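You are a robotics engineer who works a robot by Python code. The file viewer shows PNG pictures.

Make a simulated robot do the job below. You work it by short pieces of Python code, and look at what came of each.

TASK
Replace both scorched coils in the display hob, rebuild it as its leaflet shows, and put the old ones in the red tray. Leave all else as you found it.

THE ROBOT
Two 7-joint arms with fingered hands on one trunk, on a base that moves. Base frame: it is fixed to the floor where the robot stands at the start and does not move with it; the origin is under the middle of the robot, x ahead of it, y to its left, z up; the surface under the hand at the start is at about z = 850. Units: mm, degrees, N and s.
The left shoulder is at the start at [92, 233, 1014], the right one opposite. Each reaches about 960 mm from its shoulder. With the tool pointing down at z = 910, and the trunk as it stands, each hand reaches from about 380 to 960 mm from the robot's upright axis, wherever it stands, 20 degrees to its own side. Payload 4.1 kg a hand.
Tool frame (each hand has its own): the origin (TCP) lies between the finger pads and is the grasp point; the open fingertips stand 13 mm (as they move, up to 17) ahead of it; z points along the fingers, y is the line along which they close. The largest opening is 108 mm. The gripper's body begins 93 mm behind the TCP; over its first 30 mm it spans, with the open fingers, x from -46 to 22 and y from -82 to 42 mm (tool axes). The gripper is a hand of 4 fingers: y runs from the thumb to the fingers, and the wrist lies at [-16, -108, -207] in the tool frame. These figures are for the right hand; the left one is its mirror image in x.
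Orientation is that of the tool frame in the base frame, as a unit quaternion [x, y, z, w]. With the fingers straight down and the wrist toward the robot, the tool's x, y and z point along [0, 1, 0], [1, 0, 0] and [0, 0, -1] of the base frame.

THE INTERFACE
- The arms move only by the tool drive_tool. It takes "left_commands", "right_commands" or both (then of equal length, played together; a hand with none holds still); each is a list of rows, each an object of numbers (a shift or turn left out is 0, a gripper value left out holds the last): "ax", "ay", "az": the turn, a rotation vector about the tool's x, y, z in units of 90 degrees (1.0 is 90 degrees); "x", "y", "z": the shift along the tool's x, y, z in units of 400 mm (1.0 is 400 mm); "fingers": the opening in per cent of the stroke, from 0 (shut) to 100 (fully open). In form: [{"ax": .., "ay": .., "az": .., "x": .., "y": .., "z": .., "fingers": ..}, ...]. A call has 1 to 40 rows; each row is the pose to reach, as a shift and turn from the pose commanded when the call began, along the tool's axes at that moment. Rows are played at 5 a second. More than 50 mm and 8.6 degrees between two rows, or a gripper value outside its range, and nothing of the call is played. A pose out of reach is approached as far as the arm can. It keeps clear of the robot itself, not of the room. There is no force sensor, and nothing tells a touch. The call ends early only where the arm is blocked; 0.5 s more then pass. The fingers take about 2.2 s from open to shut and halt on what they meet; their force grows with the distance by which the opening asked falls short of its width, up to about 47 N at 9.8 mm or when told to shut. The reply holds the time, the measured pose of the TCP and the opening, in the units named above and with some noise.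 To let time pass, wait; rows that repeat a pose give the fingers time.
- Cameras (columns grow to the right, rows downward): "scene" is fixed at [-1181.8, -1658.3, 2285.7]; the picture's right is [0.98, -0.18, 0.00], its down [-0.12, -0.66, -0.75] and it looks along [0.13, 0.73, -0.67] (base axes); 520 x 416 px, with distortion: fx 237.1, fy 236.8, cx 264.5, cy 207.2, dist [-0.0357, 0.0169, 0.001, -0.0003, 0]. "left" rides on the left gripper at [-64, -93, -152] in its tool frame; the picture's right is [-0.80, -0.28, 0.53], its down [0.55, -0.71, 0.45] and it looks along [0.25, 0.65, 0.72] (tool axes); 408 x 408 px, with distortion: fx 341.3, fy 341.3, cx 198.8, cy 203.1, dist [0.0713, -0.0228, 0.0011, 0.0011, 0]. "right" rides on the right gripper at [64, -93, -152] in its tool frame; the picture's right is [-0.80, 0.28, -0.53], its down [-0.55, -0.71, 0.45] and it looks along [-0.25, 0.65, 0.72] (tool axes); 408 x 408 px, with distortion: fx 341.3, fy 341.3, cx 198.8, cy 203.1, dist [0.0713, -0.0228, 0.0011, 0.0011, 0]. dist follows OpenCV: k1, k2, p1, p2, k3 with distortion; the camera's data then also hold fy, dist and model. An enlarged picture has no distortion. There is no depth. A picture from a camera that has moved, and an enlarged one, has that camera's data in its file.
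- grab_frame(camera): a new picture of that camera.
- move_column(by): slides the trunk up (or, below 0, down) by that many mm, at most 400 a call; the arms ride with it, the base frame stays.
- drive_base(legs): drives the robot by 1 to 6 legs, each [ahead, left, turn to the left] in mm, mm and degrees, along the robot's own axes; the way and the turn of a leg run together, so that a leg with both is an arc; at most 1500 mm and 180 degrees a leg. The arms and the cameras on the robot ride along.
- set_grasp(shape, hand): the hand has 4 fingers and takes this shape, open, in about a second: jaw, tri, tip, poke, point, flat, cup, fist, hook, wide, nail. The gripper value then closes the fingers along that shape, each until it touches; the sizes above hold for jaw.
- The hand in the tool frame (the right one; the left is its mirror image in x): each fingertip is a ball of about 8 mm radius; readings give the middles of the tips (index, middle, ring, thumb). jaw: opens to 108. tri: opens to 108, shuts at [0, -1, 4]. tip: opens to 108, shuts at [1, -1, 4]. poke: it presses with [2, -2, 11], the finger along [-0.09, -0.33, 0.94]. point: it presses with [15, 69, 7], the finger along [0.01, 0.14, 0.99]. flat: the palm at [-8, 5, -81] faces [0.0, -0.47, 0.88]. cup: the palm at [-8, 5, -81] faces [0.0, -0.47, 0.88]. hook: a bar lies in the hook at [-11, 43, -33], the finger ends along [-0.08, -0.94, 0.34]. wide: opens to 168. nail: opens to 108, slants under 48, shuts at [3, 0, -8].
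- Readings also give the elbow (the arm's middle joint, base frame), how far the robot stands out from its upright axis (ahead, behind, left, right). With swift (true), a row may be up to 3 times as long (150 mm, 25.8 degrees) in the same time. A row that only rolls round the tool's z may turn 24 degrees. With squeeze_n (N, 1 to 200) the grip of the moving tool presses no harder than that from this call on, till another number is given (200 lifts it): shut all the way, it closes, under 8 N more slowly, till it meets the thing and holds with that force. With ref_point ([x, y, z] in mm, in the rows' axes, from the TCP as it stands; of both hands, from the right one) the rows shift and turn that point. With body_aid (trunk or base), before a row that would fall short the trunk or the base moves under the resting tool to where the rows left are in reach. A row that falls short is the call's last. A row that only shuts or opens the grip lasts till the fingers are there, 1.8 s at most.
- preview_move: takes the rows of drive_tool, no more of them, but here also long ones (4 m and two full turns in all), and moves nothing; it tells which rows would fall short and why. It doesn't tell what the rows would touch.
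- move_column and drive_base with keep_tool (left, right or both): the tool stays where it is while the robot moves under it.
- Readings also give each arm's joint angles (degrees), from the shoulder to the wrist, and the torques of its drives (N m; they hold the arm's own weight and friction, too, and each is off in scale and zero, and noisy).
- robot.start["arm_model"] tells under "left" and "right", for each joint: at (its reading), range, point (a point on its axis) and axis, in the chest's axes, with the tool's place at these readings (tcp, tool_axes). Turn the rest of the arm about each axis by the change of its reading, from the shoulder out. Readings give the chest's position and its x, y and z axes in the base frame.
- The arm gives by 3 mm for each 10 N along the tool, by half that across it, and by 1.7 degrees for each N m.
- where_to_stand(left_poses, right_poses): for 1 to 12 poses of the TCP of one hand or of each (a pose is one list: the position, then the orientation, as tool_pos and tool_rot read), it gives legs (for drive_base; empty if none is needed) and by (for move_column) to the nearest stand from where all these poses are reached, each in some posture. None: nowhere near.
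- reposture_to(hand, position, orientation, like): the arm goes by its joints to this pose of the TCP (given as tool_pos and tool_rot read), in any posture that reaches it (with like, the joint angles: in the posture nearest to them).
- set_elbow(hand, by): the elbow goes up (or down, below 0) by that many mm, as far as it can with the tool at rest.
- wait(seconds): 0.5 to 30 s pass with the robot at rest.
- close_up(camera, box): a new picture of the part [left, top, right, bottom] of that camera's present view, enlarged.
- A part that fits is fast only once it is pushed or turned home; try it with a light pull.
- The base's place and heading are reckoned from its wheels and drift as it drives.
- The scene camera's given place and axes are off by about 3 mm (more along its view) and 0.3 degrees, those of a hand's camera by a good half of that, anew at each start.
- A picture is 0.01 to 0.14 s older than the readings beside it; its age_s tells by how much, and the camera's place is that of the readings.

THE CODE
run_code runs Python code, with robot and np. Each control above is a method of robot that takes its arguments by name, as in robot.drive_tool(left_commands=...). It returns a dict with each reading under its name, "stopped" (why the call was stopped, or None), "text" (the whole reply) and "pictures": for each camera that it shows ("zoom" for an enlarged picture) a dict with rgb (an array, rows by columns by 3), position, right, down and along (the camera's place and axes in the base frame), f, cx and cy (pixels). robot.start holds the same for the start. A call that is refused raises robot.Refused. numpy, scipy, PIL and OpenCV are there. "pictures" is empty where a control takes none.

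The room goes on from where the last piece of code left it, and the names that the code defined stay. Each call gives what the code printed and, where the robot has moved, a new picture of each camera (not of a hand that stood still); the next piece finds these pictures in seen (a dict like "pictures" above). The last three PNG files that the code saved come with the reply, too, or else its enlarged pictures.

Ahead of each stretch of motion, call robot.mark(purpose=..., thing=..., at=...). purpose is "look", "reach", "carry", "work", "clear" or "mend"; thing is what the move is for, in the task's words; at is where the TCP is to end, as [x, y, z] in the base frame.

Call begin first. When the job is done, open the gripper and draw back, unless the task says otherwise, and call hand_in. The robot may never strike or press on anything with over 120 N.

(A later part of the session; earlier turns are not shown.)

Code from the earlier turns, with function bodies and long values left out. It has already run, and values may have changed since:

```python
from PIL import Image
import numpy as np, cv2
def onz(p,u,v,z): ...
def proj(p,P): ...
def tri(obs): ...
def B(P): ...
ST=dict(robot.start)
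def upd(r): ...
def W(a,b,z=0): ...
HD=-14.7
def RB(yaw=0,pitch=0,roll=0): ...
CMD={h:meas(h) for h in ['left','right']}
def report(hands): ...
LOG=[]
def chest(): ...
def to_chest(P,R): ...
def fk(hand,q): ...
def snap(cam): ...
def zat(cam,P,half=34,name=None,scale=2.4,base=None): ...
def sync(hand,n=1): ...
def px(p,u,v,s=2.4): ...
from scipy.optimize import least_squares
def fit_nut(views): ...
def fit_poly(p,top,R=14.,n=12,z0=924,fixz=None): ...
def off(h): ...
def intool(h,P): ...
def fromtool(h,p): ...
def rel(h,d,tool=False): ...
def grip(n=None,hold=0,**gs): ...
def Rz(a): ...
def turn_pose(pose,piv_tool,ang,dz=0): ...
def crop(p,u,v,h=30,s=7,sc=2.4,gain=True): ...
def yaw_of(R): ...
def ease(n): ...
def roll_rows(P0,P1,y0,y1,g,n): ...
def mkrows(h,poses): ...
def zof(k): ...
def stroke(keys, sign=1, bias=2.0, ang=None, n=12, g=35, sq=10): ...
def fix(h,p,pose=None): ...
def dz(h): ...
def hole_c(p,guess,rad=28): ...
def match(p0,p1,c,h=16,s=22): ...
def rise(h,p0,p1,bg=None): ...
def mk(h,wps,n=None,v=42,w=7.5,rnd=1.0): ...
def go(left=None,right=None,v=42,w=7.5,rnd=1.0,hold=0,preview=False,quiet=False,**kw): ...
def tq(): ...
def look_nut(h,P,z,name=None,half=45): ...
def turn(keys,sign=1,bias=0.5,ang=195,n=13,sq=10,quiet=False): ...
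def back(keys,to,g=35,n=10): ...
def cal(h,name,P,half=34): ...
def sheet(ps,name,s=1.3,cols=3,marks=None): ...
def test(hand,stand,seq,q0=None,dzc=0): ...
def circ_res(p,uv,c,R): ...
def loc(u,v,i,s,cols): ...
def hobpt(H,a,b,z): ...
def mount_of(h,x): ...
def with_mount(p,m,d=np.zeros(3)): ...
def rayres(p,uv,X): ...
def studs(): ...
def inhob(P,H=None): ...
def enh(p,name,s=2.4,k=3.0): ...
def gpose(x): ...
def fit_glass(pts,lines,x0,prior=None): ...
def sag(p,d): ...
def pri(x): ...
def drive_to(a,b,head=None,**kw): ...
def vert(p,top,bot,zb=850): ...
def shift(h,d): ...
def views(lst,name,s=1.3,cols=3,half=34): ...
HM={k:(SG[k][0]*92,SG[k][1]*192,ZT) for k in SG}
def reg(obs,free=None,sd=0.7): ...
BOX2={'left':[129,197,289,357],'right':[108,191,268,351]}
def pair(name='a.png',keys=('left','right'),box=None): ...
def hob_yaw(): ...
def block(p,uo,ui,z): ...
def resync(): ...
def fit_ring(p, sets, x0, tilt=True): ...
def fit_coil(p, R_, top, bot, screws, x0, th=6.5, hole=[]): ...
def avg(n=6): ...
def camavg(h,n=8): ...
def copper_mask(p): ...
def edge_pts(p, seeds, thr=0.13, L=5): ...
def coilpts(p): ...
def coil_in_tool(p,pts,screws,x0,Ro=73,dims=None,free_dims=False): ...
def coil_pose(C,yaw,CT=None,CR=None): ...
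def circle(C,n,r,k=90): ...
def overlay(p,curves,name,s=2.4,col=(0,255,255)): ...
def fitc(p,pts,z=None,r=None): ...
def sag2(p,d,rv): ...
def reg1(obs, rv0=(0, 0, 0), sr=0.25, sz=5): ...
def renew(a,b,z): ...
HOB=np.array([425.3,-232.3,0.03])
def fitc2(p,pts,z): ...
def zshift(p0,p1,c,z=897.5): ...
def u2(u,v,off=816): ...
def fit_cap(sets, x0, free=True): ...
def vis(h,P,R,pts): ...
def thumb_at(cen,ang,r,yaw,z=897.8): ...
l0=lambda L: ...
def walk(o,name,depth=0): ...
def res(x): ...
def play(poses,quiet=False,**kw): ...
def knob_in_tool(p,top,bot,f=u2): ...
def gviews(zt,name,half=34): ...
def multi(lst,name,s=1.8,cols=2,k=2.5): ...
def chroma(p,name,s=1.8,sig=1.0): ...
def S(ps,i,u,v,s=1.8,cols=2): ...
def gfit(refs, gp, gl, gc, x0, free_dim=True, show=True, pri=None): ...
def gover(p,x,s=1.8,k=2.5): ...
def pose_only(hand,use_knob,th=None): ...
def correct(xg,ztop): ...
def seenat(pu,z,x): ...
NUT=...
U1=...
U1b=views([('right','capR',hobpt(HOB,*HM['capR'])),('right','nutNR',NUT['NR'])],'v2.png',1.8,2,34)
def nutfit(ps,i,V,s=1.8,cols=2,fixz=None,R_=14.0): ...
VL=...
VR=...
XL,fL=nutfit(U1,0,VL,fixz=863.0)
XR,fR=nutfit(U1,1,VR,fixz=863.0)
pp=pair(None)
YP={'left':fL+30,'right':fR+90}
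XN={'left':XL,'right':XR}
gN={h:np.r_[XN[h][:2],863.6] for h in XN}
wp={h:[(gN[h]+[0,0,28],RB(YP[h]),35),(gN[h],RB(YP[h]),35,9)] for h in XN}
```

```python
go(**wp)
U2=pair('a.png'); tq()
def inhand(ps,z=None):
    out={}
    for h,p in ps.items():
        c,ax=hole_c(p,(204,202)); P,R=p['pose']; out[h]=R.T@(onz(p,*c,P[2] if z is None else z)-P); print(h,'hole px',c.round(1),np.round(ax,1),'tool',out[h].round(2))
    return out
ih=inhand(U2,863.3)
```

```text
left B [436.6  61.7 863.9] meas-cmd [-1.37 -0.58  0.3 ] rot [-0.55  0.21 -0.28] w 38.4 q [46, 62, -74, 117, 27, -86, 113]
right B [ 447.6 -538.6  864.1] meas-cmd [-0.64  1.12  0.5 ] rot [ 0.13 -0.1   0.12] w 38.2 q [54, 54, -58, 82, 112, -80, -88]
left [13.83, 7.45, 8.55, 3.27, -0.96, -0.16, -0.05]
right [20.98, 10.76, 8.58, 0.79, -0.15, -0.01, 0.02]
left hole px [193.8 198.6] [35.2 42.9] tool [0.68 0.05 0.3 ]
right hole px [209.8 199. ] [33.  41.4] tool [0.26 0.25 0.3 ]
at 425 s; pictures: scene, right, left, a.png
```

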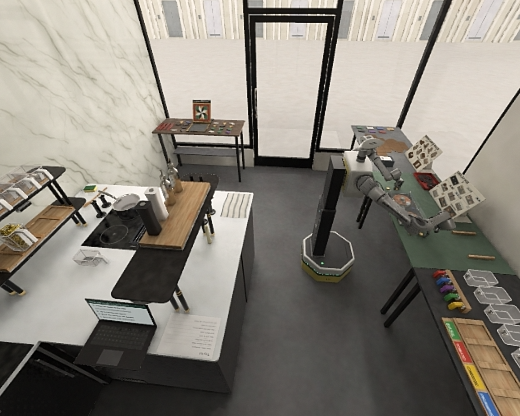

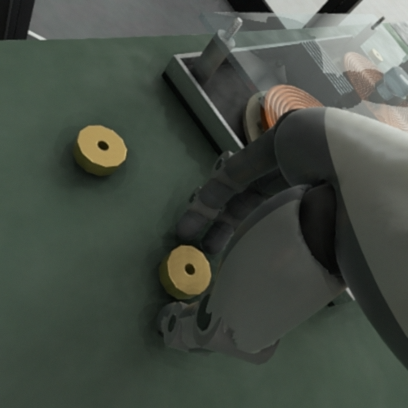

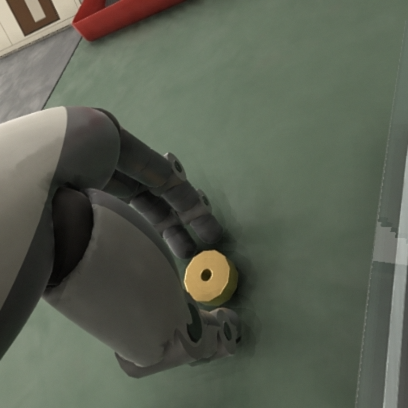

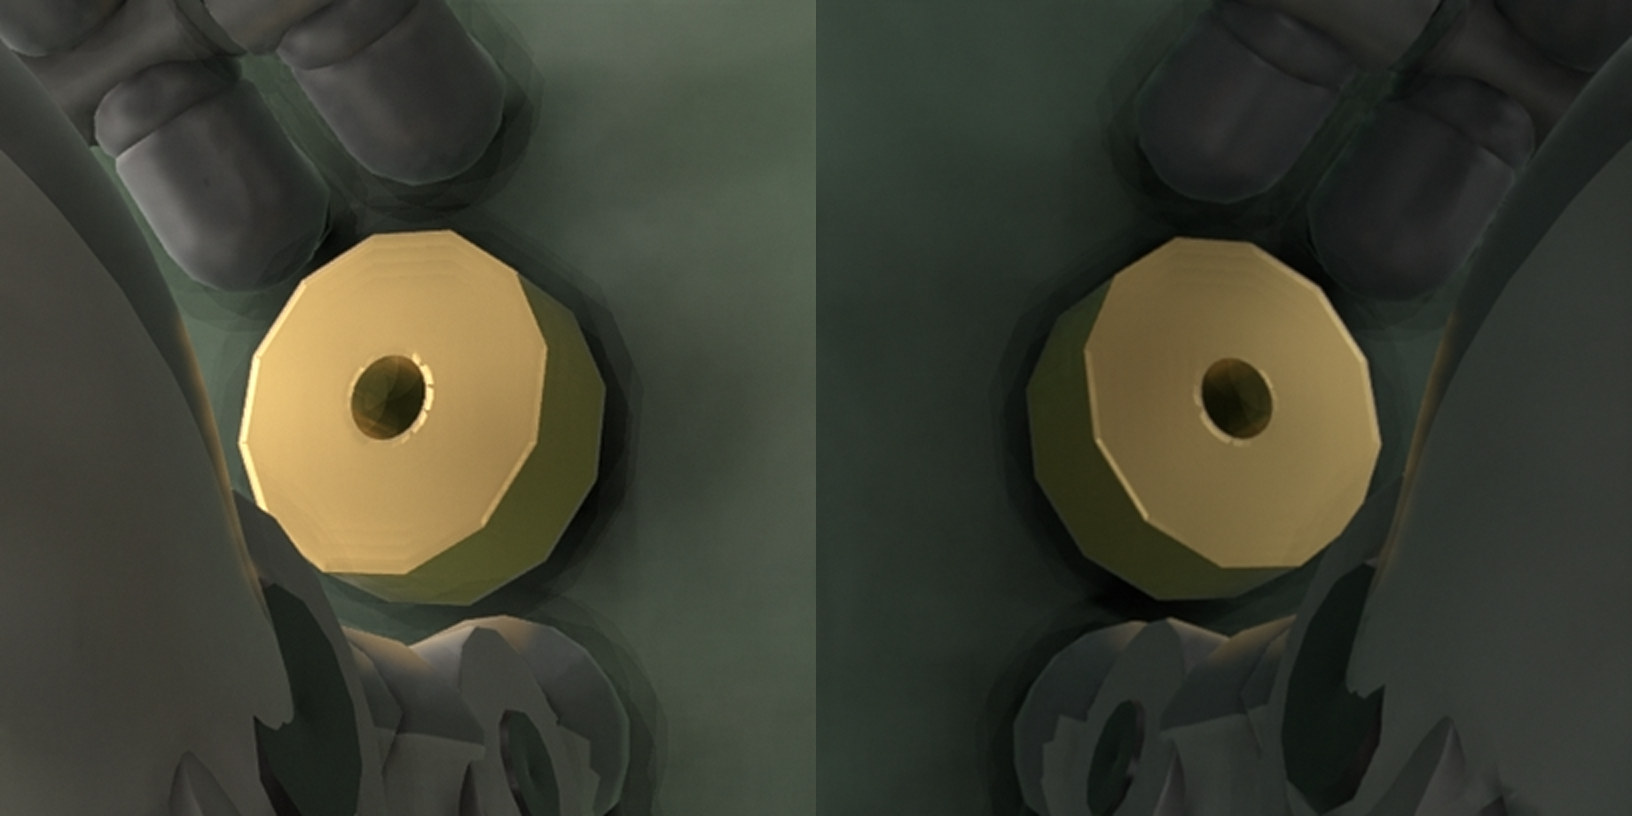

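```python
grip(n=10,hold=2,left=0,right=0)
U3=pair('a.png'); ih=inhand(U3,863.3)
KN={'left':'FL','right':'FR'}; Y0={'left':44,'right':134}
SP={'left':hobpt(HOB,92,191.6,919.3),'right':hobpt(HOB,90.5,-193,919.3)}
robot.mark(purpose='carry',thing='far thumb nuts',at=[float(v) for v in SP['left']+[0,0,8]])
wp={}
for h in KN:
    top=np.r_[SP[h][:2],970]; wp[h]=[(gN[h]+[0,0,35],None,None,16),(gN[h]*0.8+top*0.2+[0,0,70],None,None,32),(top+[0,0,4],RB(Y0[h]),None,30),(top,RB(Y0[h]),None,10)]
if go(**wp,preview=True):
    go(**wp)
    U4=views([(h,KN[h],SP[h]-[0,0,6]) for h in KN],'v.png',2,2,34); U5=pair('a.png'); ih=inhand(U5)
```

```text
left B [436.7  61.8 863.8] meas-cmd [-1.27 -0.58  0.2 ] rot [-0.55  0.21 -0.28] w 17.3 q [46, 62, -74, 117, 27, -86, 113]
right B [ 449.9 -537.6  864.9] meas-cmd [1.86 1.52 1.3 ] rot [ 0.13 -0.1   0.12] w 21.2 q [54, 54, -58, 82, 112, -80, -88]
  tips [[-8.7, 14.5, 5.5], [10.1, 15.0, 4.5], [27.1, -5.4, -69.7], [1.2, -20.7, 2.8]]
  tips [[9.5, 18.0, 3.7], [-8.7, 15.9, 4.4], [-26.9, -7.3, -67.8], [-0.4, -17.8, 3.1]]
left hole px [196.2 199.3] [35.3 42.6] tool [ 0.34 -0.28  0.3 ]
right hole px [200.6 192.3] [33. 41.] tool [2.14 0.42 0.3 ]
11 rows; every row is in reach
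left B [516.2 -38.9 970.7] meas-cmd [-0.53  1.94  0.7 ] rot [-0.55  0.19 -0.23] w 17.2 q [62, 48, -69, 109, 41, -101, 113]
right B [ 516.2 -422.6  970.8] meas-cmd [0.92 2.5  0.8 ] rot [ 0.03 -0.11  0.02] w 19.1 q [71, 38, -57, 65, 113, -96, -92]
left hole px [197.8 198. ] [34.8 43.6] tool [-0.11 -0.42  0.  ]
right hole px [196.1 195.8] [25.2 36.9] tool [ 2.78 -0.76  0.  ]
at 430 s; pictures: scene, right, left, v.png, a.png
```

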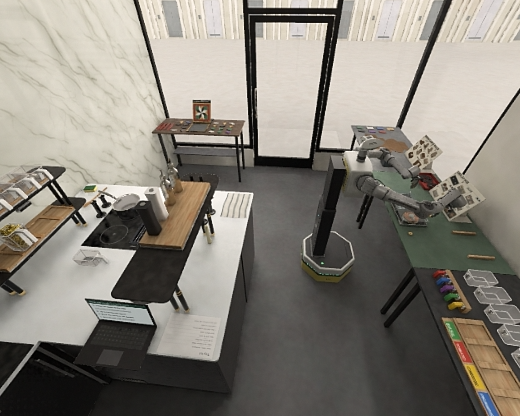

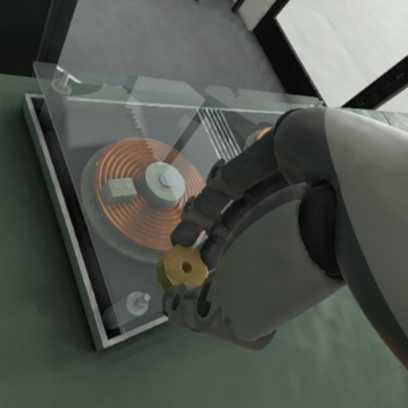

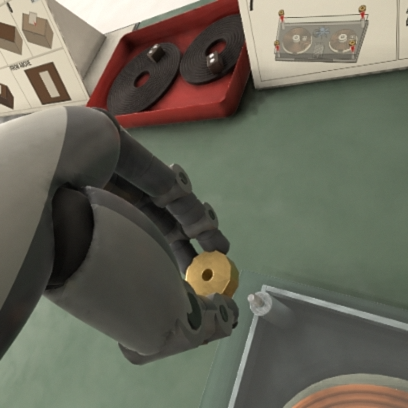

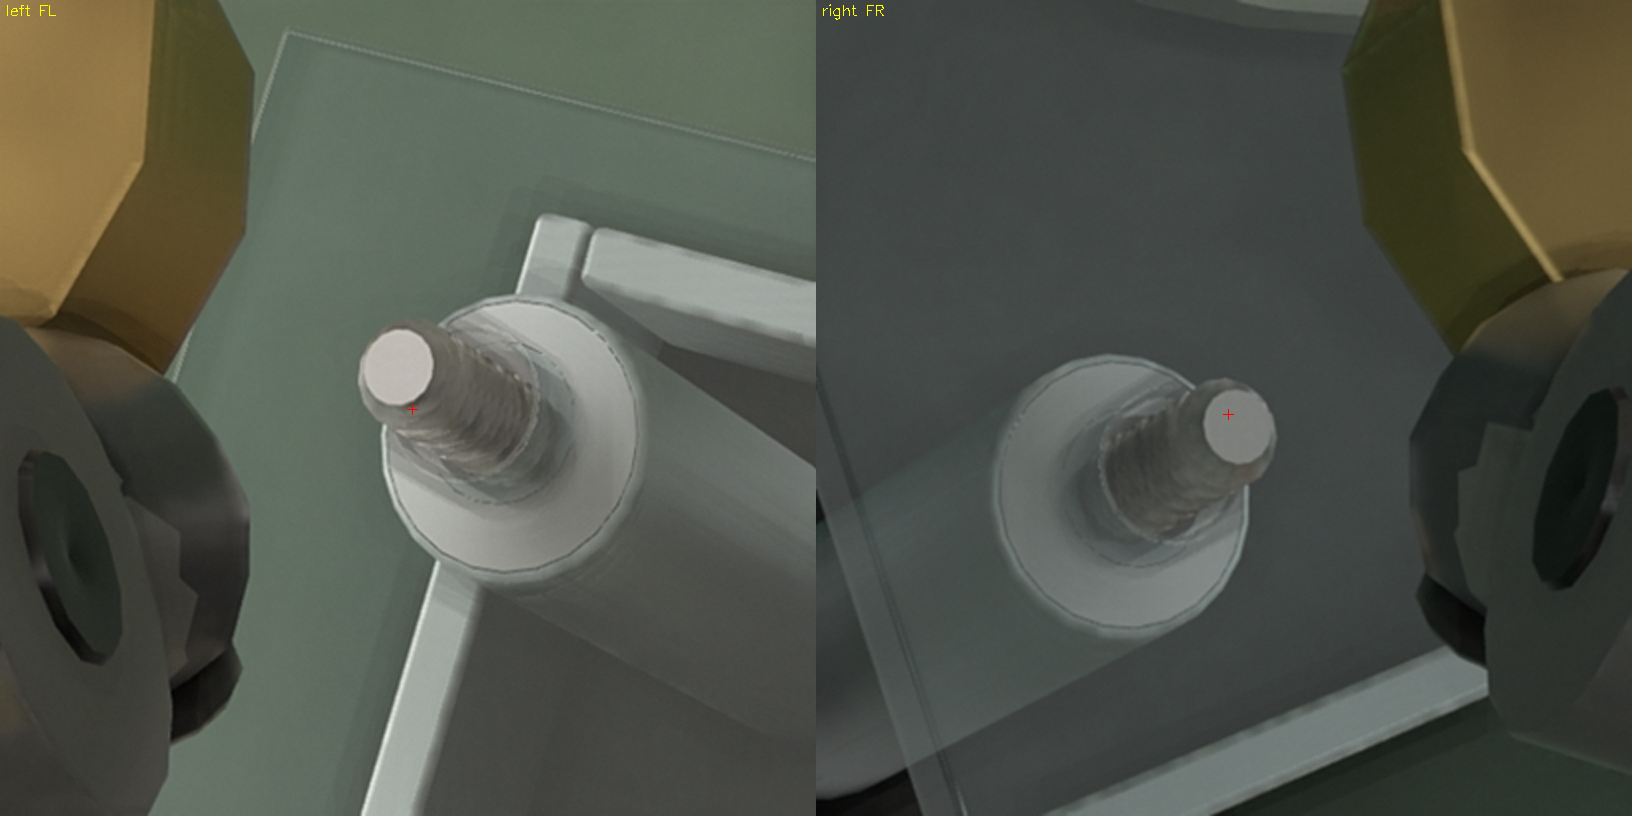

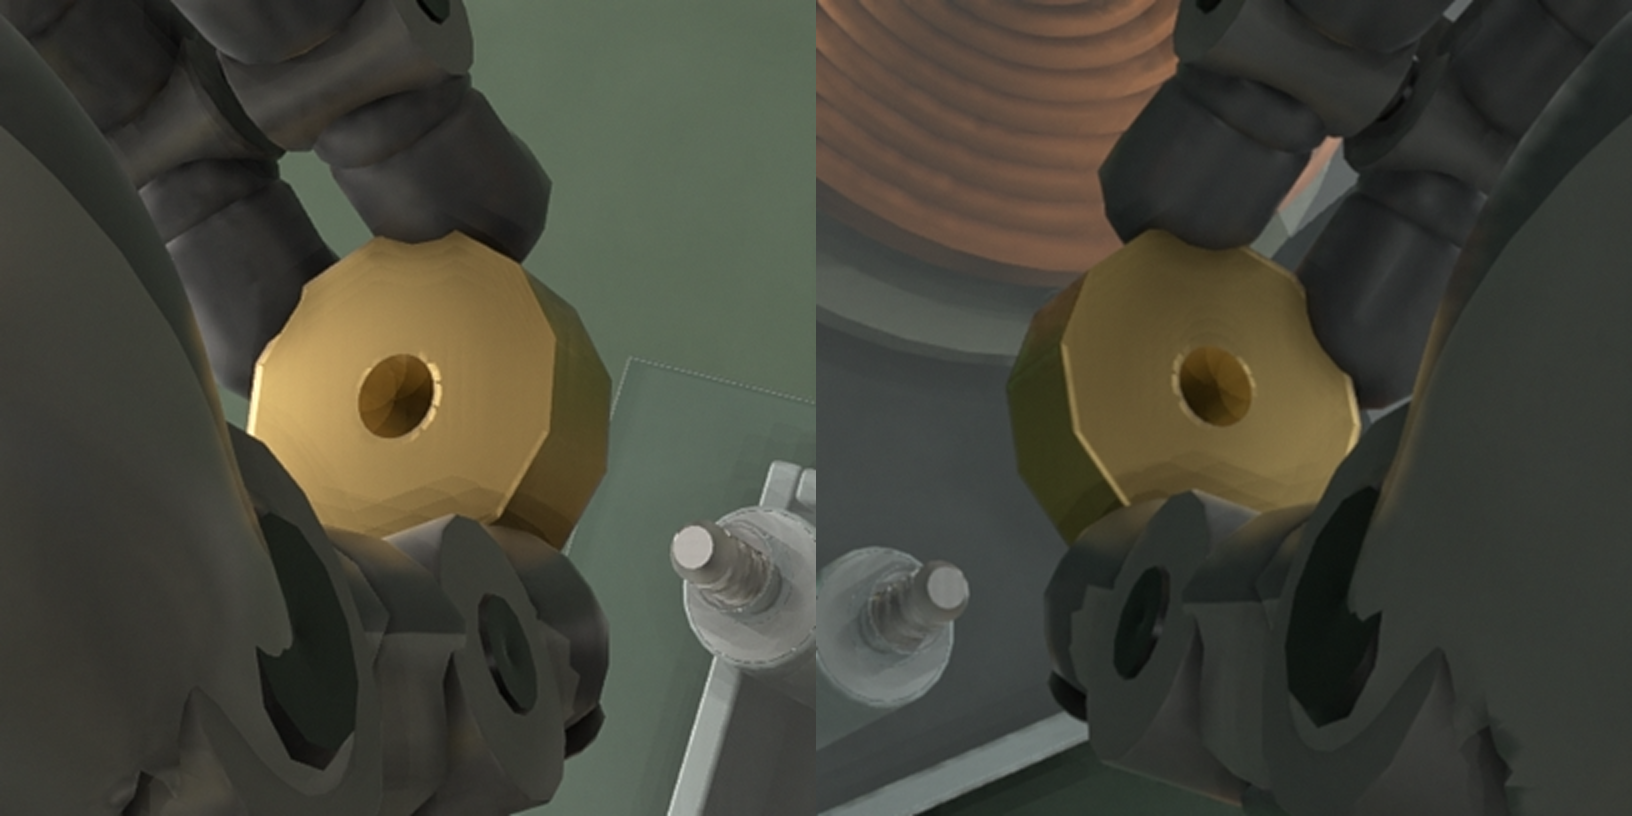

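```python
def ringz(ps,i,pts,R_,s=2,cols=2):
    p=ps[i]; uv=[S(ps,i,*u,s,cols)[1] for u in pts]
    def res(x): return [np.linalg.norm(onz(p,*u,x[2])[:2]-x[:2])-R_ for u in uv]
    c=np.mean([onz(p,*u,905) for u in uv],0); s_=least_squares(res,c); print(p['hand'],'ring',B(s_.x),np.abs(s_.fun).max().round(2)); return s_.x
rl=[(386,450),(400,505),(440,553),(500,573),(560,560),(610,515),(637,440),(625,370),(585,320),(520,300),(460,315)]
rr=[(1000,490),(1015,425),(1055,378),(1110,361),(1160,372),(1015,560),(1060,612),(1120,628),(1180,612),(1225,570),(1243,515)]
fitc2(U4[0],[S(U4,0,*u,2)[1] for u in rl],905.3); fitc2(U4[1],[S(U4,1,*u,2)[1] for u in rr],905.3)
tL=onz(U4[0],*S(U4,0,398,367,2)[1],919.3); tR=onz(U4[1],*S(U4,1,1237,427,2)[1],919.3); print(B(tL),B(tR))
X,e=tri([(U4[0],*S(U4,0,398,367,2)[1]),(U1[2],*S(U1,2,338,1022)[1])]); print('left tri',B(X),e)
U6=views([('right','NR',hobpt(HOB,-92,-192,919.3)),('right','capR',hobpt(HOB,*HM['capR']))],'v.png',2,2,34)
```

```text
[518.3 -42.5 905.3] 7.4 0.06
[ 517.3 -428.8  905.3] 7.36 0.18
[518.4 -42.3 919.3] [ 517.3 -428.2  919.3]
left tri [518.7 -41.3 917.7] [0.17, 0.17]
at 430 s; pictures: v.png
```

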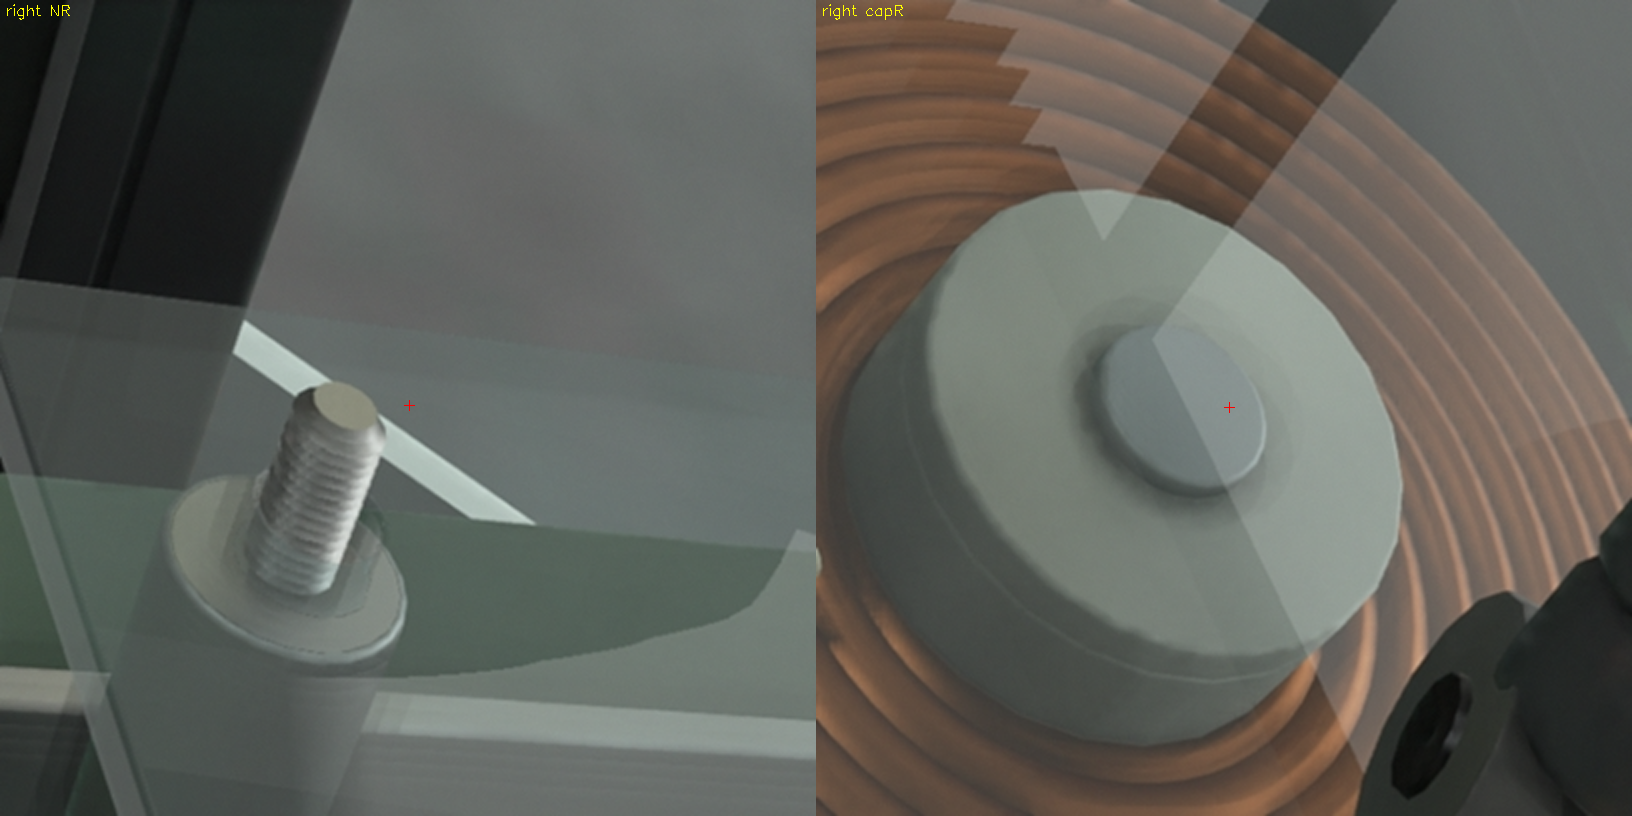

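```python
U4[1]['name']='FR'; HM['capR']=(0.56,-125.87,899.4)
xr=reg1([S(U4,1,1237,427,2),S(U6,0,346,405,2),S(U6,1,1186,407,2)],rv0=(0.05,-0.05,0),sr=0.15)
for dz_ in (0,1,2):
    print(dz_,B(onz(U4[0],*S(U4,0,398,367,2)[1],919.3-dz_)),B(onz(U4[1],*S(U4,1,1237,427,2)[1],919.3-dz_)))
for h,u in (('left',(197.8,197.8)),('right',(200.3,192.8))):
    P,R=CMD[h]
    for z_ in (0,0.5,1): print(h,z_,(R.T@(onz(U5[h],*u,P[2]-z_)-P)).round(2),B(onz(U5[h],*u,P[2]-z_)))
# size of the nuts in the hands
A_=[U5['left'],U5['right']]
nutfit(A_,0,[(375,236),(456,230),(522,264),(556,342),(549,431),(500,519),None,None,None,None,(257,360),(303,285)],2,2,)
nutfit(A_,1,[(1156,229),None,None,(1352,378),(1360,432),None,None,None,None,(1073,430),(1061,345),None],2,2,)
A_=[U2['left'],U2['right']]
nutfit(A_,0,[(373,234),(449,229),(517,271),(547,349),(537,443),(486,526),(408,574),(323,573),None,(239,442),(253,355),(302,279)],2,2)
nutfit(A_,1,[(1176,237),(1252,241),(1320,285),(1366,360),(1381,446),None,(1305,566),(1224,567),(1144,520),(1093,441),(1084,349),(1114,274)],2,2)
```

```text
hob [ 424.6  -236.      0.18] dz 0.39 +- 0.74 rv [-0.07  0.01  0.  ] res [ 0.26 -0.11  0.11 -0.3  -0.38  0.37]
0 [518.4 -42.3 919.3] [ 517.3 -428.2  919.3]
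1 [518.5 -41.8 918.3] [ 517.2 -427.6  918.3]
2 [518.6 -41.2 917.3] [ 517.1 -427.1  917.3]
left 0 [-0.12 -0.39  0.  ] [517. -41. 970.]
left 0.5 [ 0.08 -0.09  0.5 ] [517.1 -40.7 969.5]
left 1 [0.29 0.21 1.  ] [517.2 -40.3 969. ]
right 0 [2.28 0.12 0.  ] [ 514.2 -426.7  970. ]
right 0.5 [2.09 0.43 0.5 ] [ 514.1 -426.4  969.5]
right 1 [1.89 0.74 1.  ] [ 514. -426.  969.]
left [516.9 -41.4 970.4] flat yaw 16.7 rms 1.0
right [ 514.6 -425.9  968.3] flat yaw 12.4 rms 3.65
left [437.3  62.6 864. ] flat yaw 10.7 rms 0.71
right [ 448.1 -539.7  863.8] flat yaw 28.1 rms 0.69
at 430 s; pictures: none, as the robot has not moved
```

```python
AX={'FL':W(518.5,-41.8,0),'FR':W(517.25,-427.85,0)}
OFF={'left':np.array([-0.04,-0.27,0]),'right':np.array([2.2,0.25,0])}
def at(h,z,yaw):
    R=RB(yaw); P=AX[KN[h]]-R@OFF[h]; P[2]=z; return P,R
tq()
go(**{h:[(*at(h,945,Y0[h]),None,12),(*at(h,935,Y0[h]),None,5),(*at(h,928.8,Y0[h]),None,2)] for h in KN}); tq()
U7=pair('a.png',box=BOX2)
```

```text
left [18.3, 4.44, 9.56, 1.94, -0.9, -0.14, -0.05]
right [26.05, 7.8, 8.17, 0.71, -0.25, -0.12, 0.16]
left B [517.  -41.3 931.4] meas-cmd [-1.53  0.71  2.6 ] rot [-0.61  0.09 -0.23] w 17.0 q [60, 46, -71, 106, 37, -98, 113]
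right B [ 519.5 -424.5  933.3] meas-cmd [0.91 1.79 4.5 ] rot [ 0.06 -0.22  0.02] w 19.4 q [70, 36, -59, 61, 112, -95, -96]
left [15.72, 5.13, 7.16, 1.98, -0.41, -0.34, -0.21]
right [22.68, 6.8, 4.87, 0.61, -0.35, -0.22, 0.04]
at 432 s; pictures: scene, right, left, a.png
```

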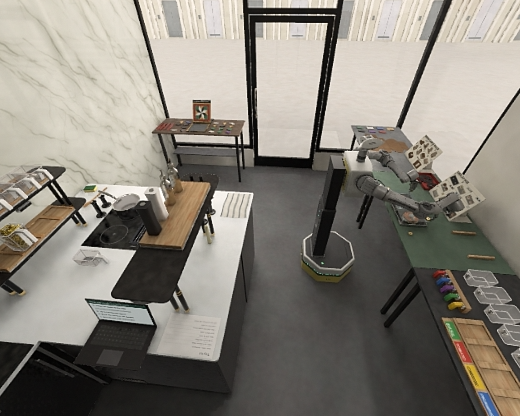

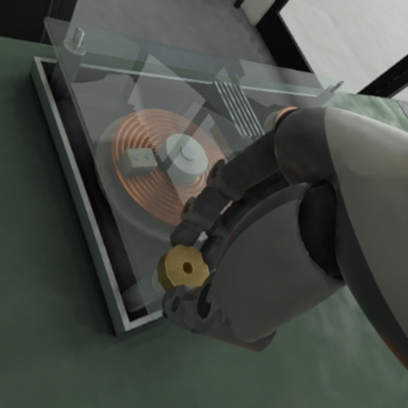

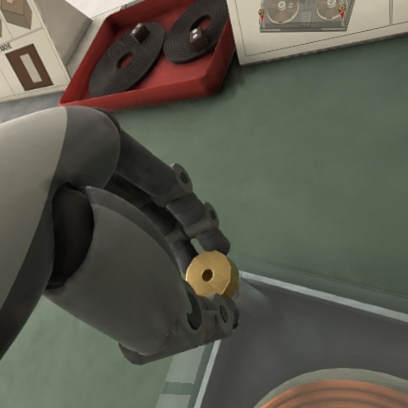

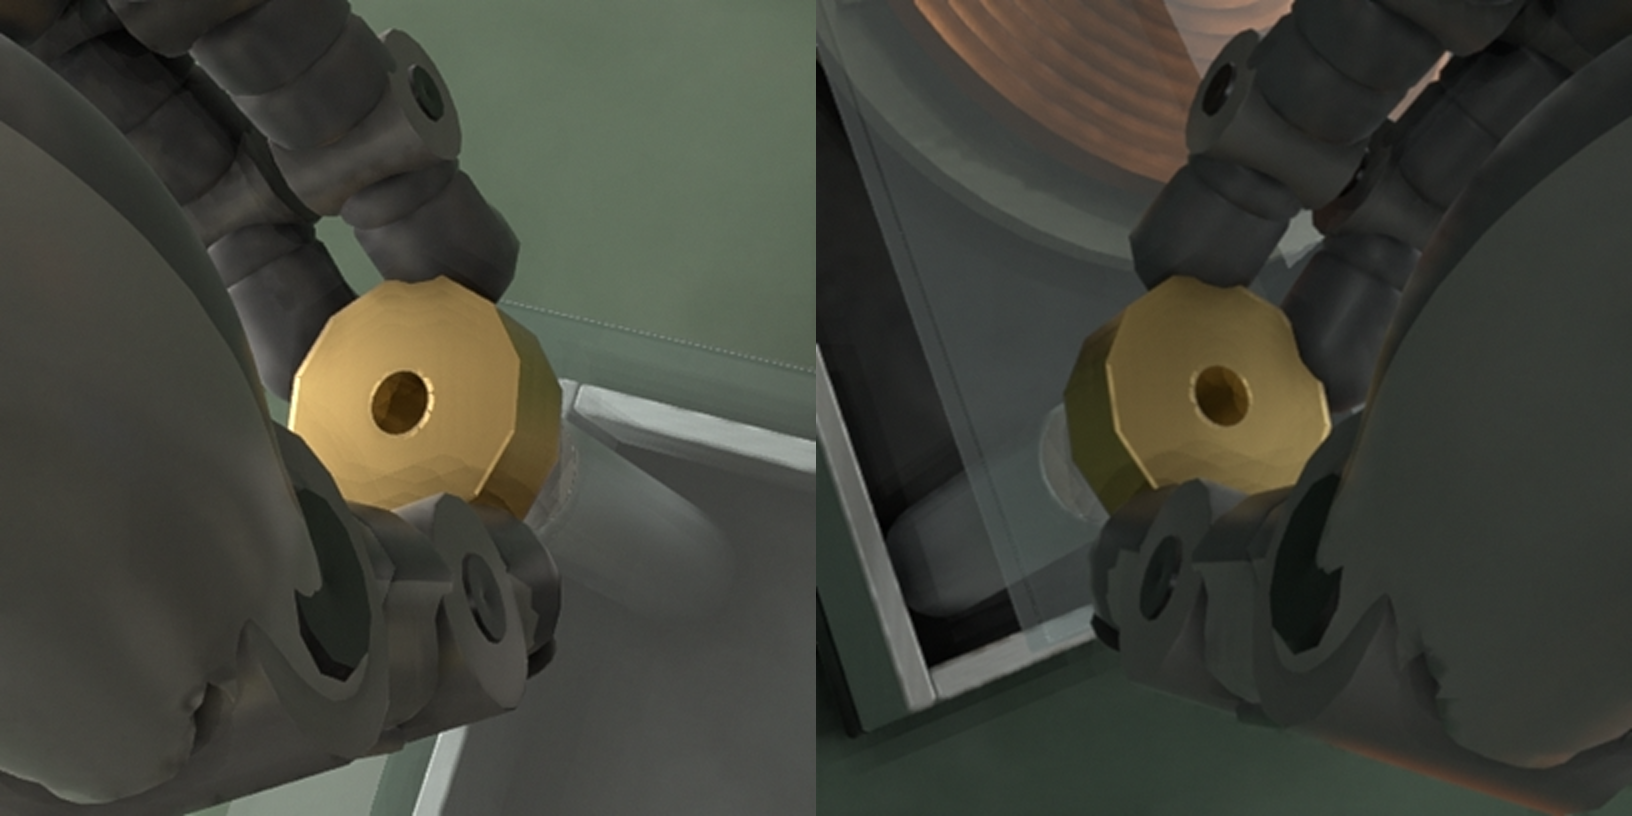

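```python
U8=multi([('left',[190,252,260,322],'FL'),('right',[138,250,208,320],'FR')],'a.png',s=2,k=0)
U8e=[enh(p,None,2,3) for p in U8]; Image.fromarray(np.hstack(U8e)).save('b.png')
```

```text
at 432 s; pictures: a.png, b.png
```

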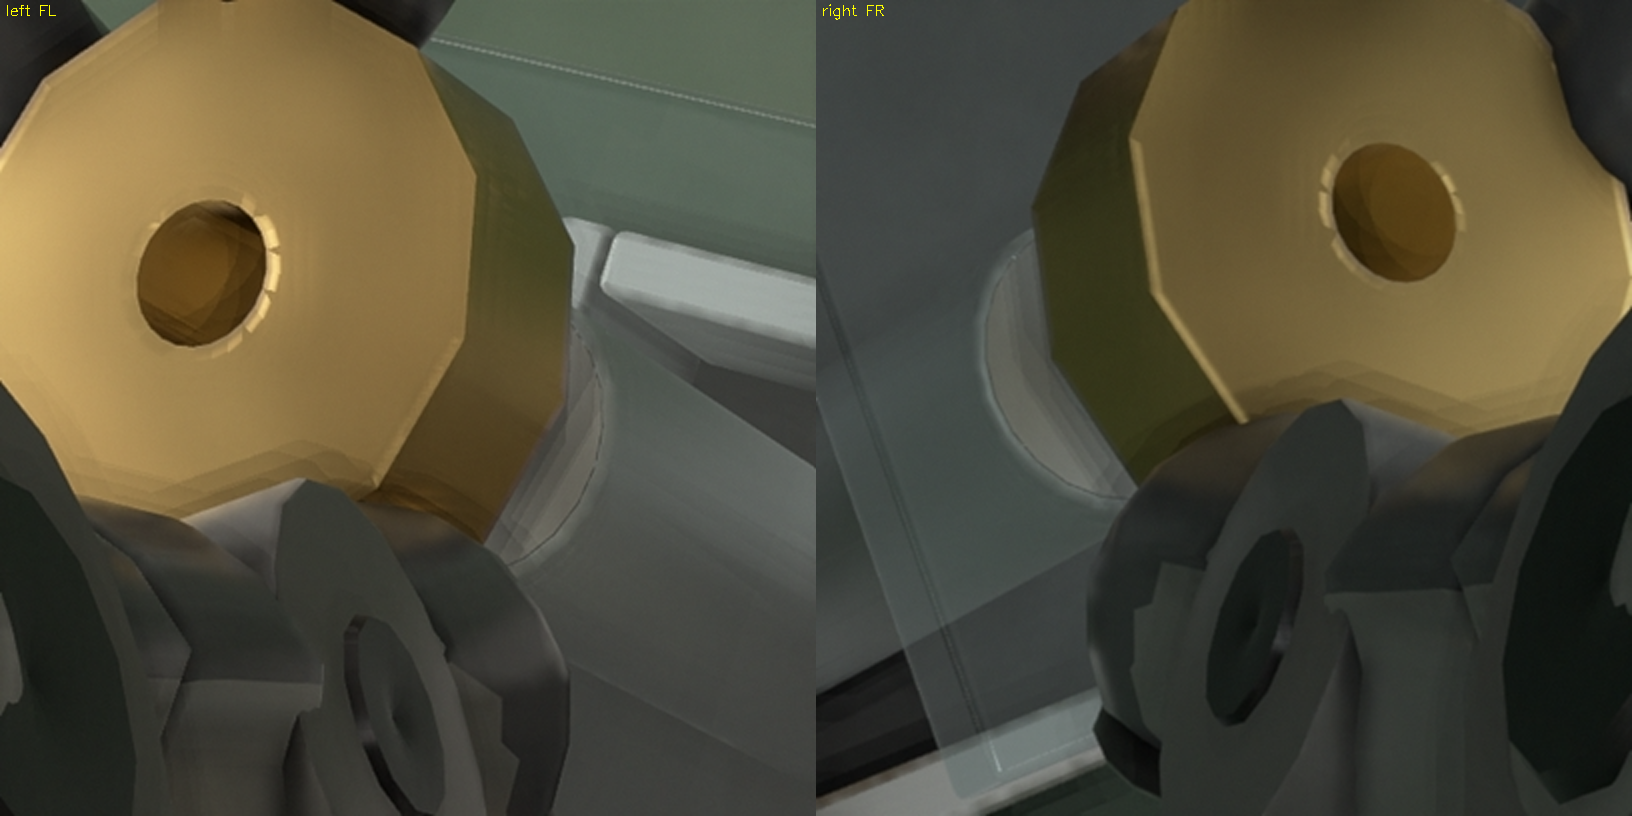

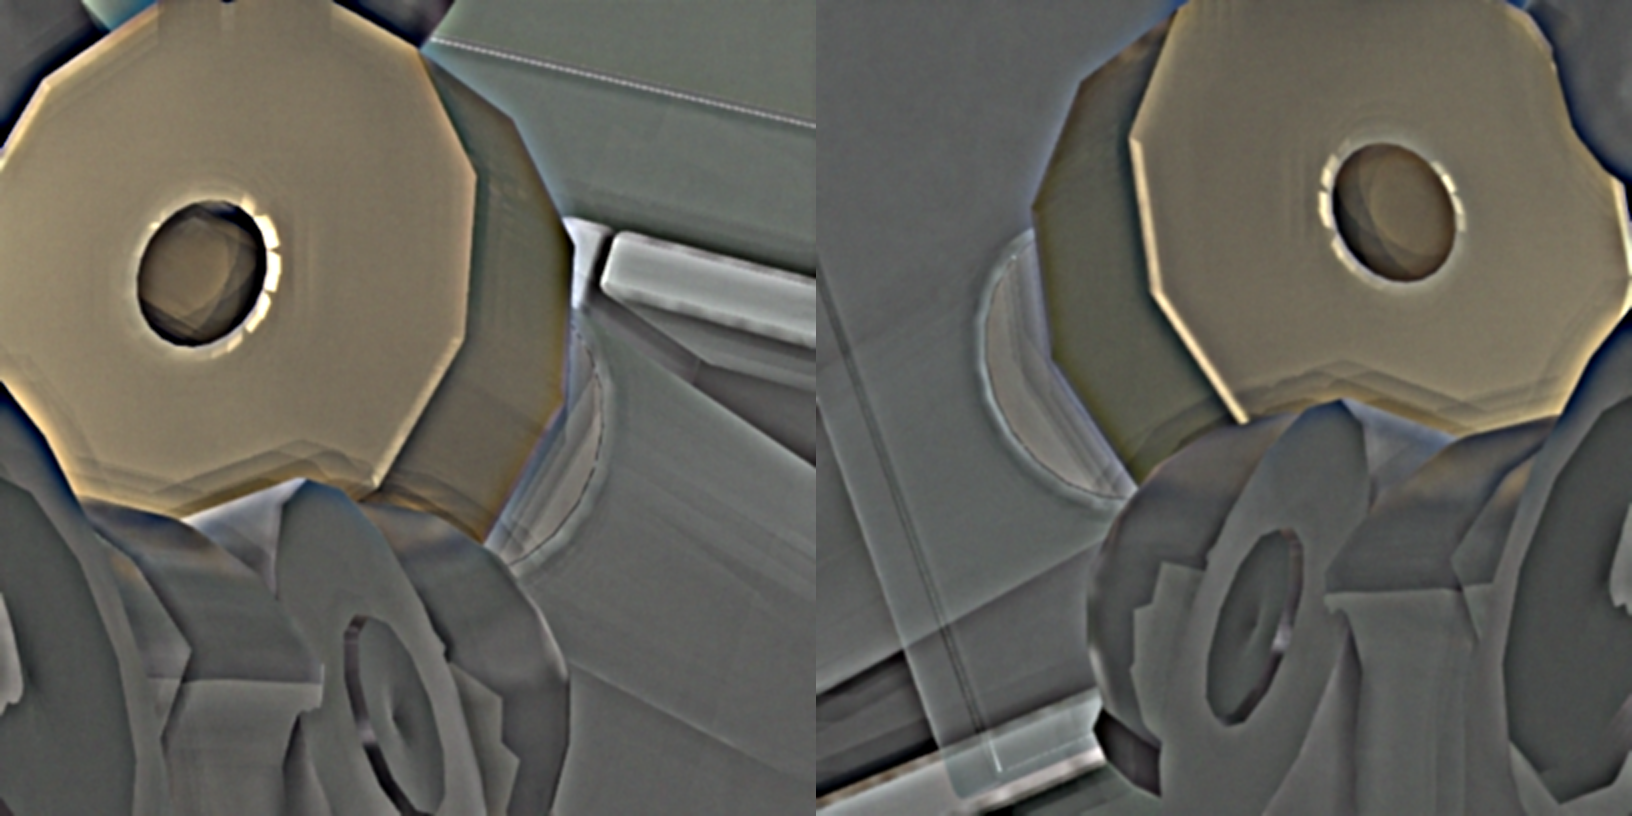

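```python
def nut_vs_post(ps,i,hole,ring,h,Hs=(25.5,26.4,27.3),s=2):
    p=ps[i]; P,R=p['pose']; N=onz(p,*S(ps,i,*hole,s)[1],P[2]-0.2); uv=[S(ps,i,*u,s)[1] for u in ring]
    for H_ in Hs:
        z=N[2]-H_; r_=least_squares(lambda x:[np.linalg.norm(onz(p,*u,z)[:2]-x)-7.4 for u in uv],N[:2]); d=np.r_[r_.x-N[:2],0]
        print(h,H_,'stud minus nut: bench',B(d)[:2],'tool',(R.T@d).round(2)[:2],np.abs(r_.fun).max().round(2))
nut_vs_post(U8,0,(202,273),[(575,327),(592,360),(603,410),(597,465),(578,510),(548,545),(515,565)],'left')
nut_vs_post(U8,1,(1394,212),[(1018,255),(995,290),(986,345),(995,400),(1020,445),(1060,480),(1115,497)],'right')
for l in LOG:
    if 60<l['t']<110: print(l['t'],'L',B(l['left_tool_pos']),l['left_joint torques'][0],'R',B(l['right_tool_pos']),l['right_joint torques'][0],l['left_grip_width'],l['right_grip_width'])
```

```text
left 25.5 stud minus nut: bench [-0.2 -0.3] tool [-0.04 -0.35] 0.09
left 26.4 stud minus nut: bench [-0.1  0.2] tool [0.25 0.08] 0.08
left 27.3 stud minus nut: bench [0.  0.7] tool [0.53 0.51] 0.07
right 25.5 stud minus nut: bench [-0.9 -1.2] tool [ 1.46 -0.21] 0.17
right 26.4 stud minus nut: bench [-1.  -0.7] tool [1.19 0.24] 0.15
right 27.3 stud minus nut: bench [-1.1 -0.1] tool [0.92 0.68] 0.13
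62.1 L [512.5 -50.6 925.5] 21.61 R [ 503.3 -434.   925.2] 20.78 37.7 39.5
66.7 L [512.7 -51.8 926.1] 17.4 R [ 505.2 -435.9  927.9] 28.65 18.7 20.5
67.6 L [510.8 -51.1 925.4] 15.72 R [ 505.7 -433.9  925.8] 26.17 24.3 26.3
70.5 L [512.6 -50.7 925. ] 21.54 R [ 504.1 -435.1  926.7] 21.52 37.6 39.5
75.0 L [510.9 -50.7 926.8] 18.15 R [ 504.2 -436.3  927.7] 28.5 19.3 22.1
76.6 L [512.5 -50.6 925.1] 17.41 R [ 503.9 -434.2  926.5] 25.65 37.6 39.0
79.7 L [513.3 -51.3 926.3] 20.21 R [ 504.  -434.2  926.1] 20.79 37.9 38.9
84.3 L [512.2 -51.2 926.5] 19.4 R [ 504.4 -436.1  928.6] 28.91 18.8 19.9
86.0 L [512.6 -50.6 926. ] 17.3 R [ 504.  -434.   925.7] 24.98 38.2 38.0
89.1 L [512.4 -50.3 926.4] 21.36 R [ 504.2 -434.3  925.8] 20.66 38.2 38.0
93.5 L [510.3 -50.9 927.2] 18.56 R [ 503.7 -435.5  927.3] 28.81 20.8 18.7
95.1 L [510.6 -50.5 925. ] 16.85 R [ 504.2 -434.8  927.8] 26.3 39.5 37.9
98.3 L [513.1 -49.7 928.7] 20.6 R [ 504.5 -434.7  927.7] 21.16 39.5 37.9
103.7 L [511.2 -51.1 927.6] 19.06 R [ 503.2 -434.   929.2] 27.1 20.0 18.1
104.6 L [511.  -52.5 926.8] 16.94 R [ 503.5 -434.   929. ] 26.97 25.4 18.0
107.4 L [511.5 -52.5 926.9] 20.84 R [ 503.4 -434.1  929. ] 27.13 37.3 18.2
at 432 s; pictures: none, as the robot has not moved
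```

```python
AX['FR']=AX['FR']+W(-0.8,-0.4,0); AX['FL']=AX['FL']+W(0,0.1,0)
robot.mark(purpose='work',thing='screw on the far thumb nuts',at=[float(v) for v in AX['FL']+[0,0,923]])
def twist(z0,z1,y0,y1,n=13,g=0,**kw):
    return play({h:[(*at(h,z0[h]+(z1[h]-z0[h])*s_,y0[h]+(y1[h]-y0[h])*s_),g) for s_ in ease(n)] for h in KN},**kw)
Y1={'left':-134,'right':-44}
z0={h:929.5 for h in KN}; z1={h:929.0 for h in KN}
rows={h:[(*at(h,929.5,Y0[h]+(Y1[h]-Y0[h])*s_),0) for s_ in ease(13)] for h in KN}
r=robot.preview_move(**{h+'_commands':mkrows(h,rows[h]) for h in rows}); print(r['text'][:500])
```

```text
every row is in reach
left fingertips at the last pose, as now bent (base frame): [[473.0, -167.0, 927.0], [483.0, -183.0, 927.0], [509.0, -188.0, 1002.0], [509.0, -158.0, 928.0]]
right fingertips at the last pose, as now bent (base frame): [[411.0, -552.0, 927.0], [393.0, -560.0, 927.0], [368.0, -553.0, 1002.0], [383.0, -526.0, 928.0]]
at 432 s; pictures: scene
```

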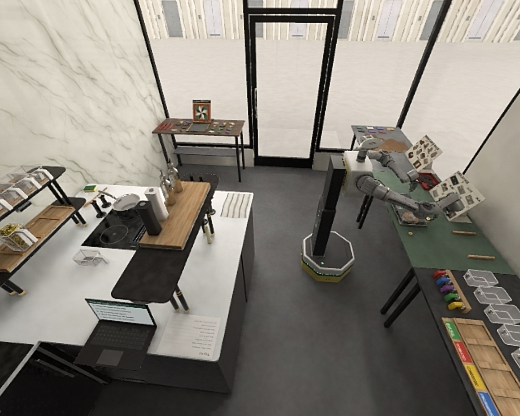

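```python
twist({h:929.6 for h in KN},{h:929.2 for h in KN},Y0,Y1,n=15); tq(); print(ST['left_fingertips'],ST['right_fingertips'])
U9=multi([('left',[190,252,260,322],'FL'),('right',[138,250,208,320],'FR')],'a.png',s=2,k=0)
U9b=pair('b.png',box=BOX2)
```

```text
left B [516.3 -42.4 930.5] meas-cmd [-2.12  0.05  1.3 ] rot [-0.97  0.15 -0.12] w 17.1 q [73, 40, -69, 58, 120, -93, -105]
right B [ 515.9 -427.1  931.5] meas-cmd [1.74 2.17 2.3 ] rot [ 0.06 -0.22  0.02] w 19.8 q [52, 34, -58, 102, 26, -109, 106]
left [20.82, 6.38, 7.34, 1.22, 0.04, -0.31, -0.01]
right [21.5, 6.14, 7.55, 2.73, -1.79, -0.3, 0.07]
[[-10.0, 14.9, 3.5], [10.0, 15.6, 4.3], [26.9, -4.6, -71.2], [1.1, -19.3, 3.4]] [[9.5, 18.0, 3.7], [-8.7, 15.6, 3.9], [-27.2, -3.4, -71.9], [-1.1, -17.9, 2.7]]
at 436 s; pictures: scene, right, left, a.png, b.png
```

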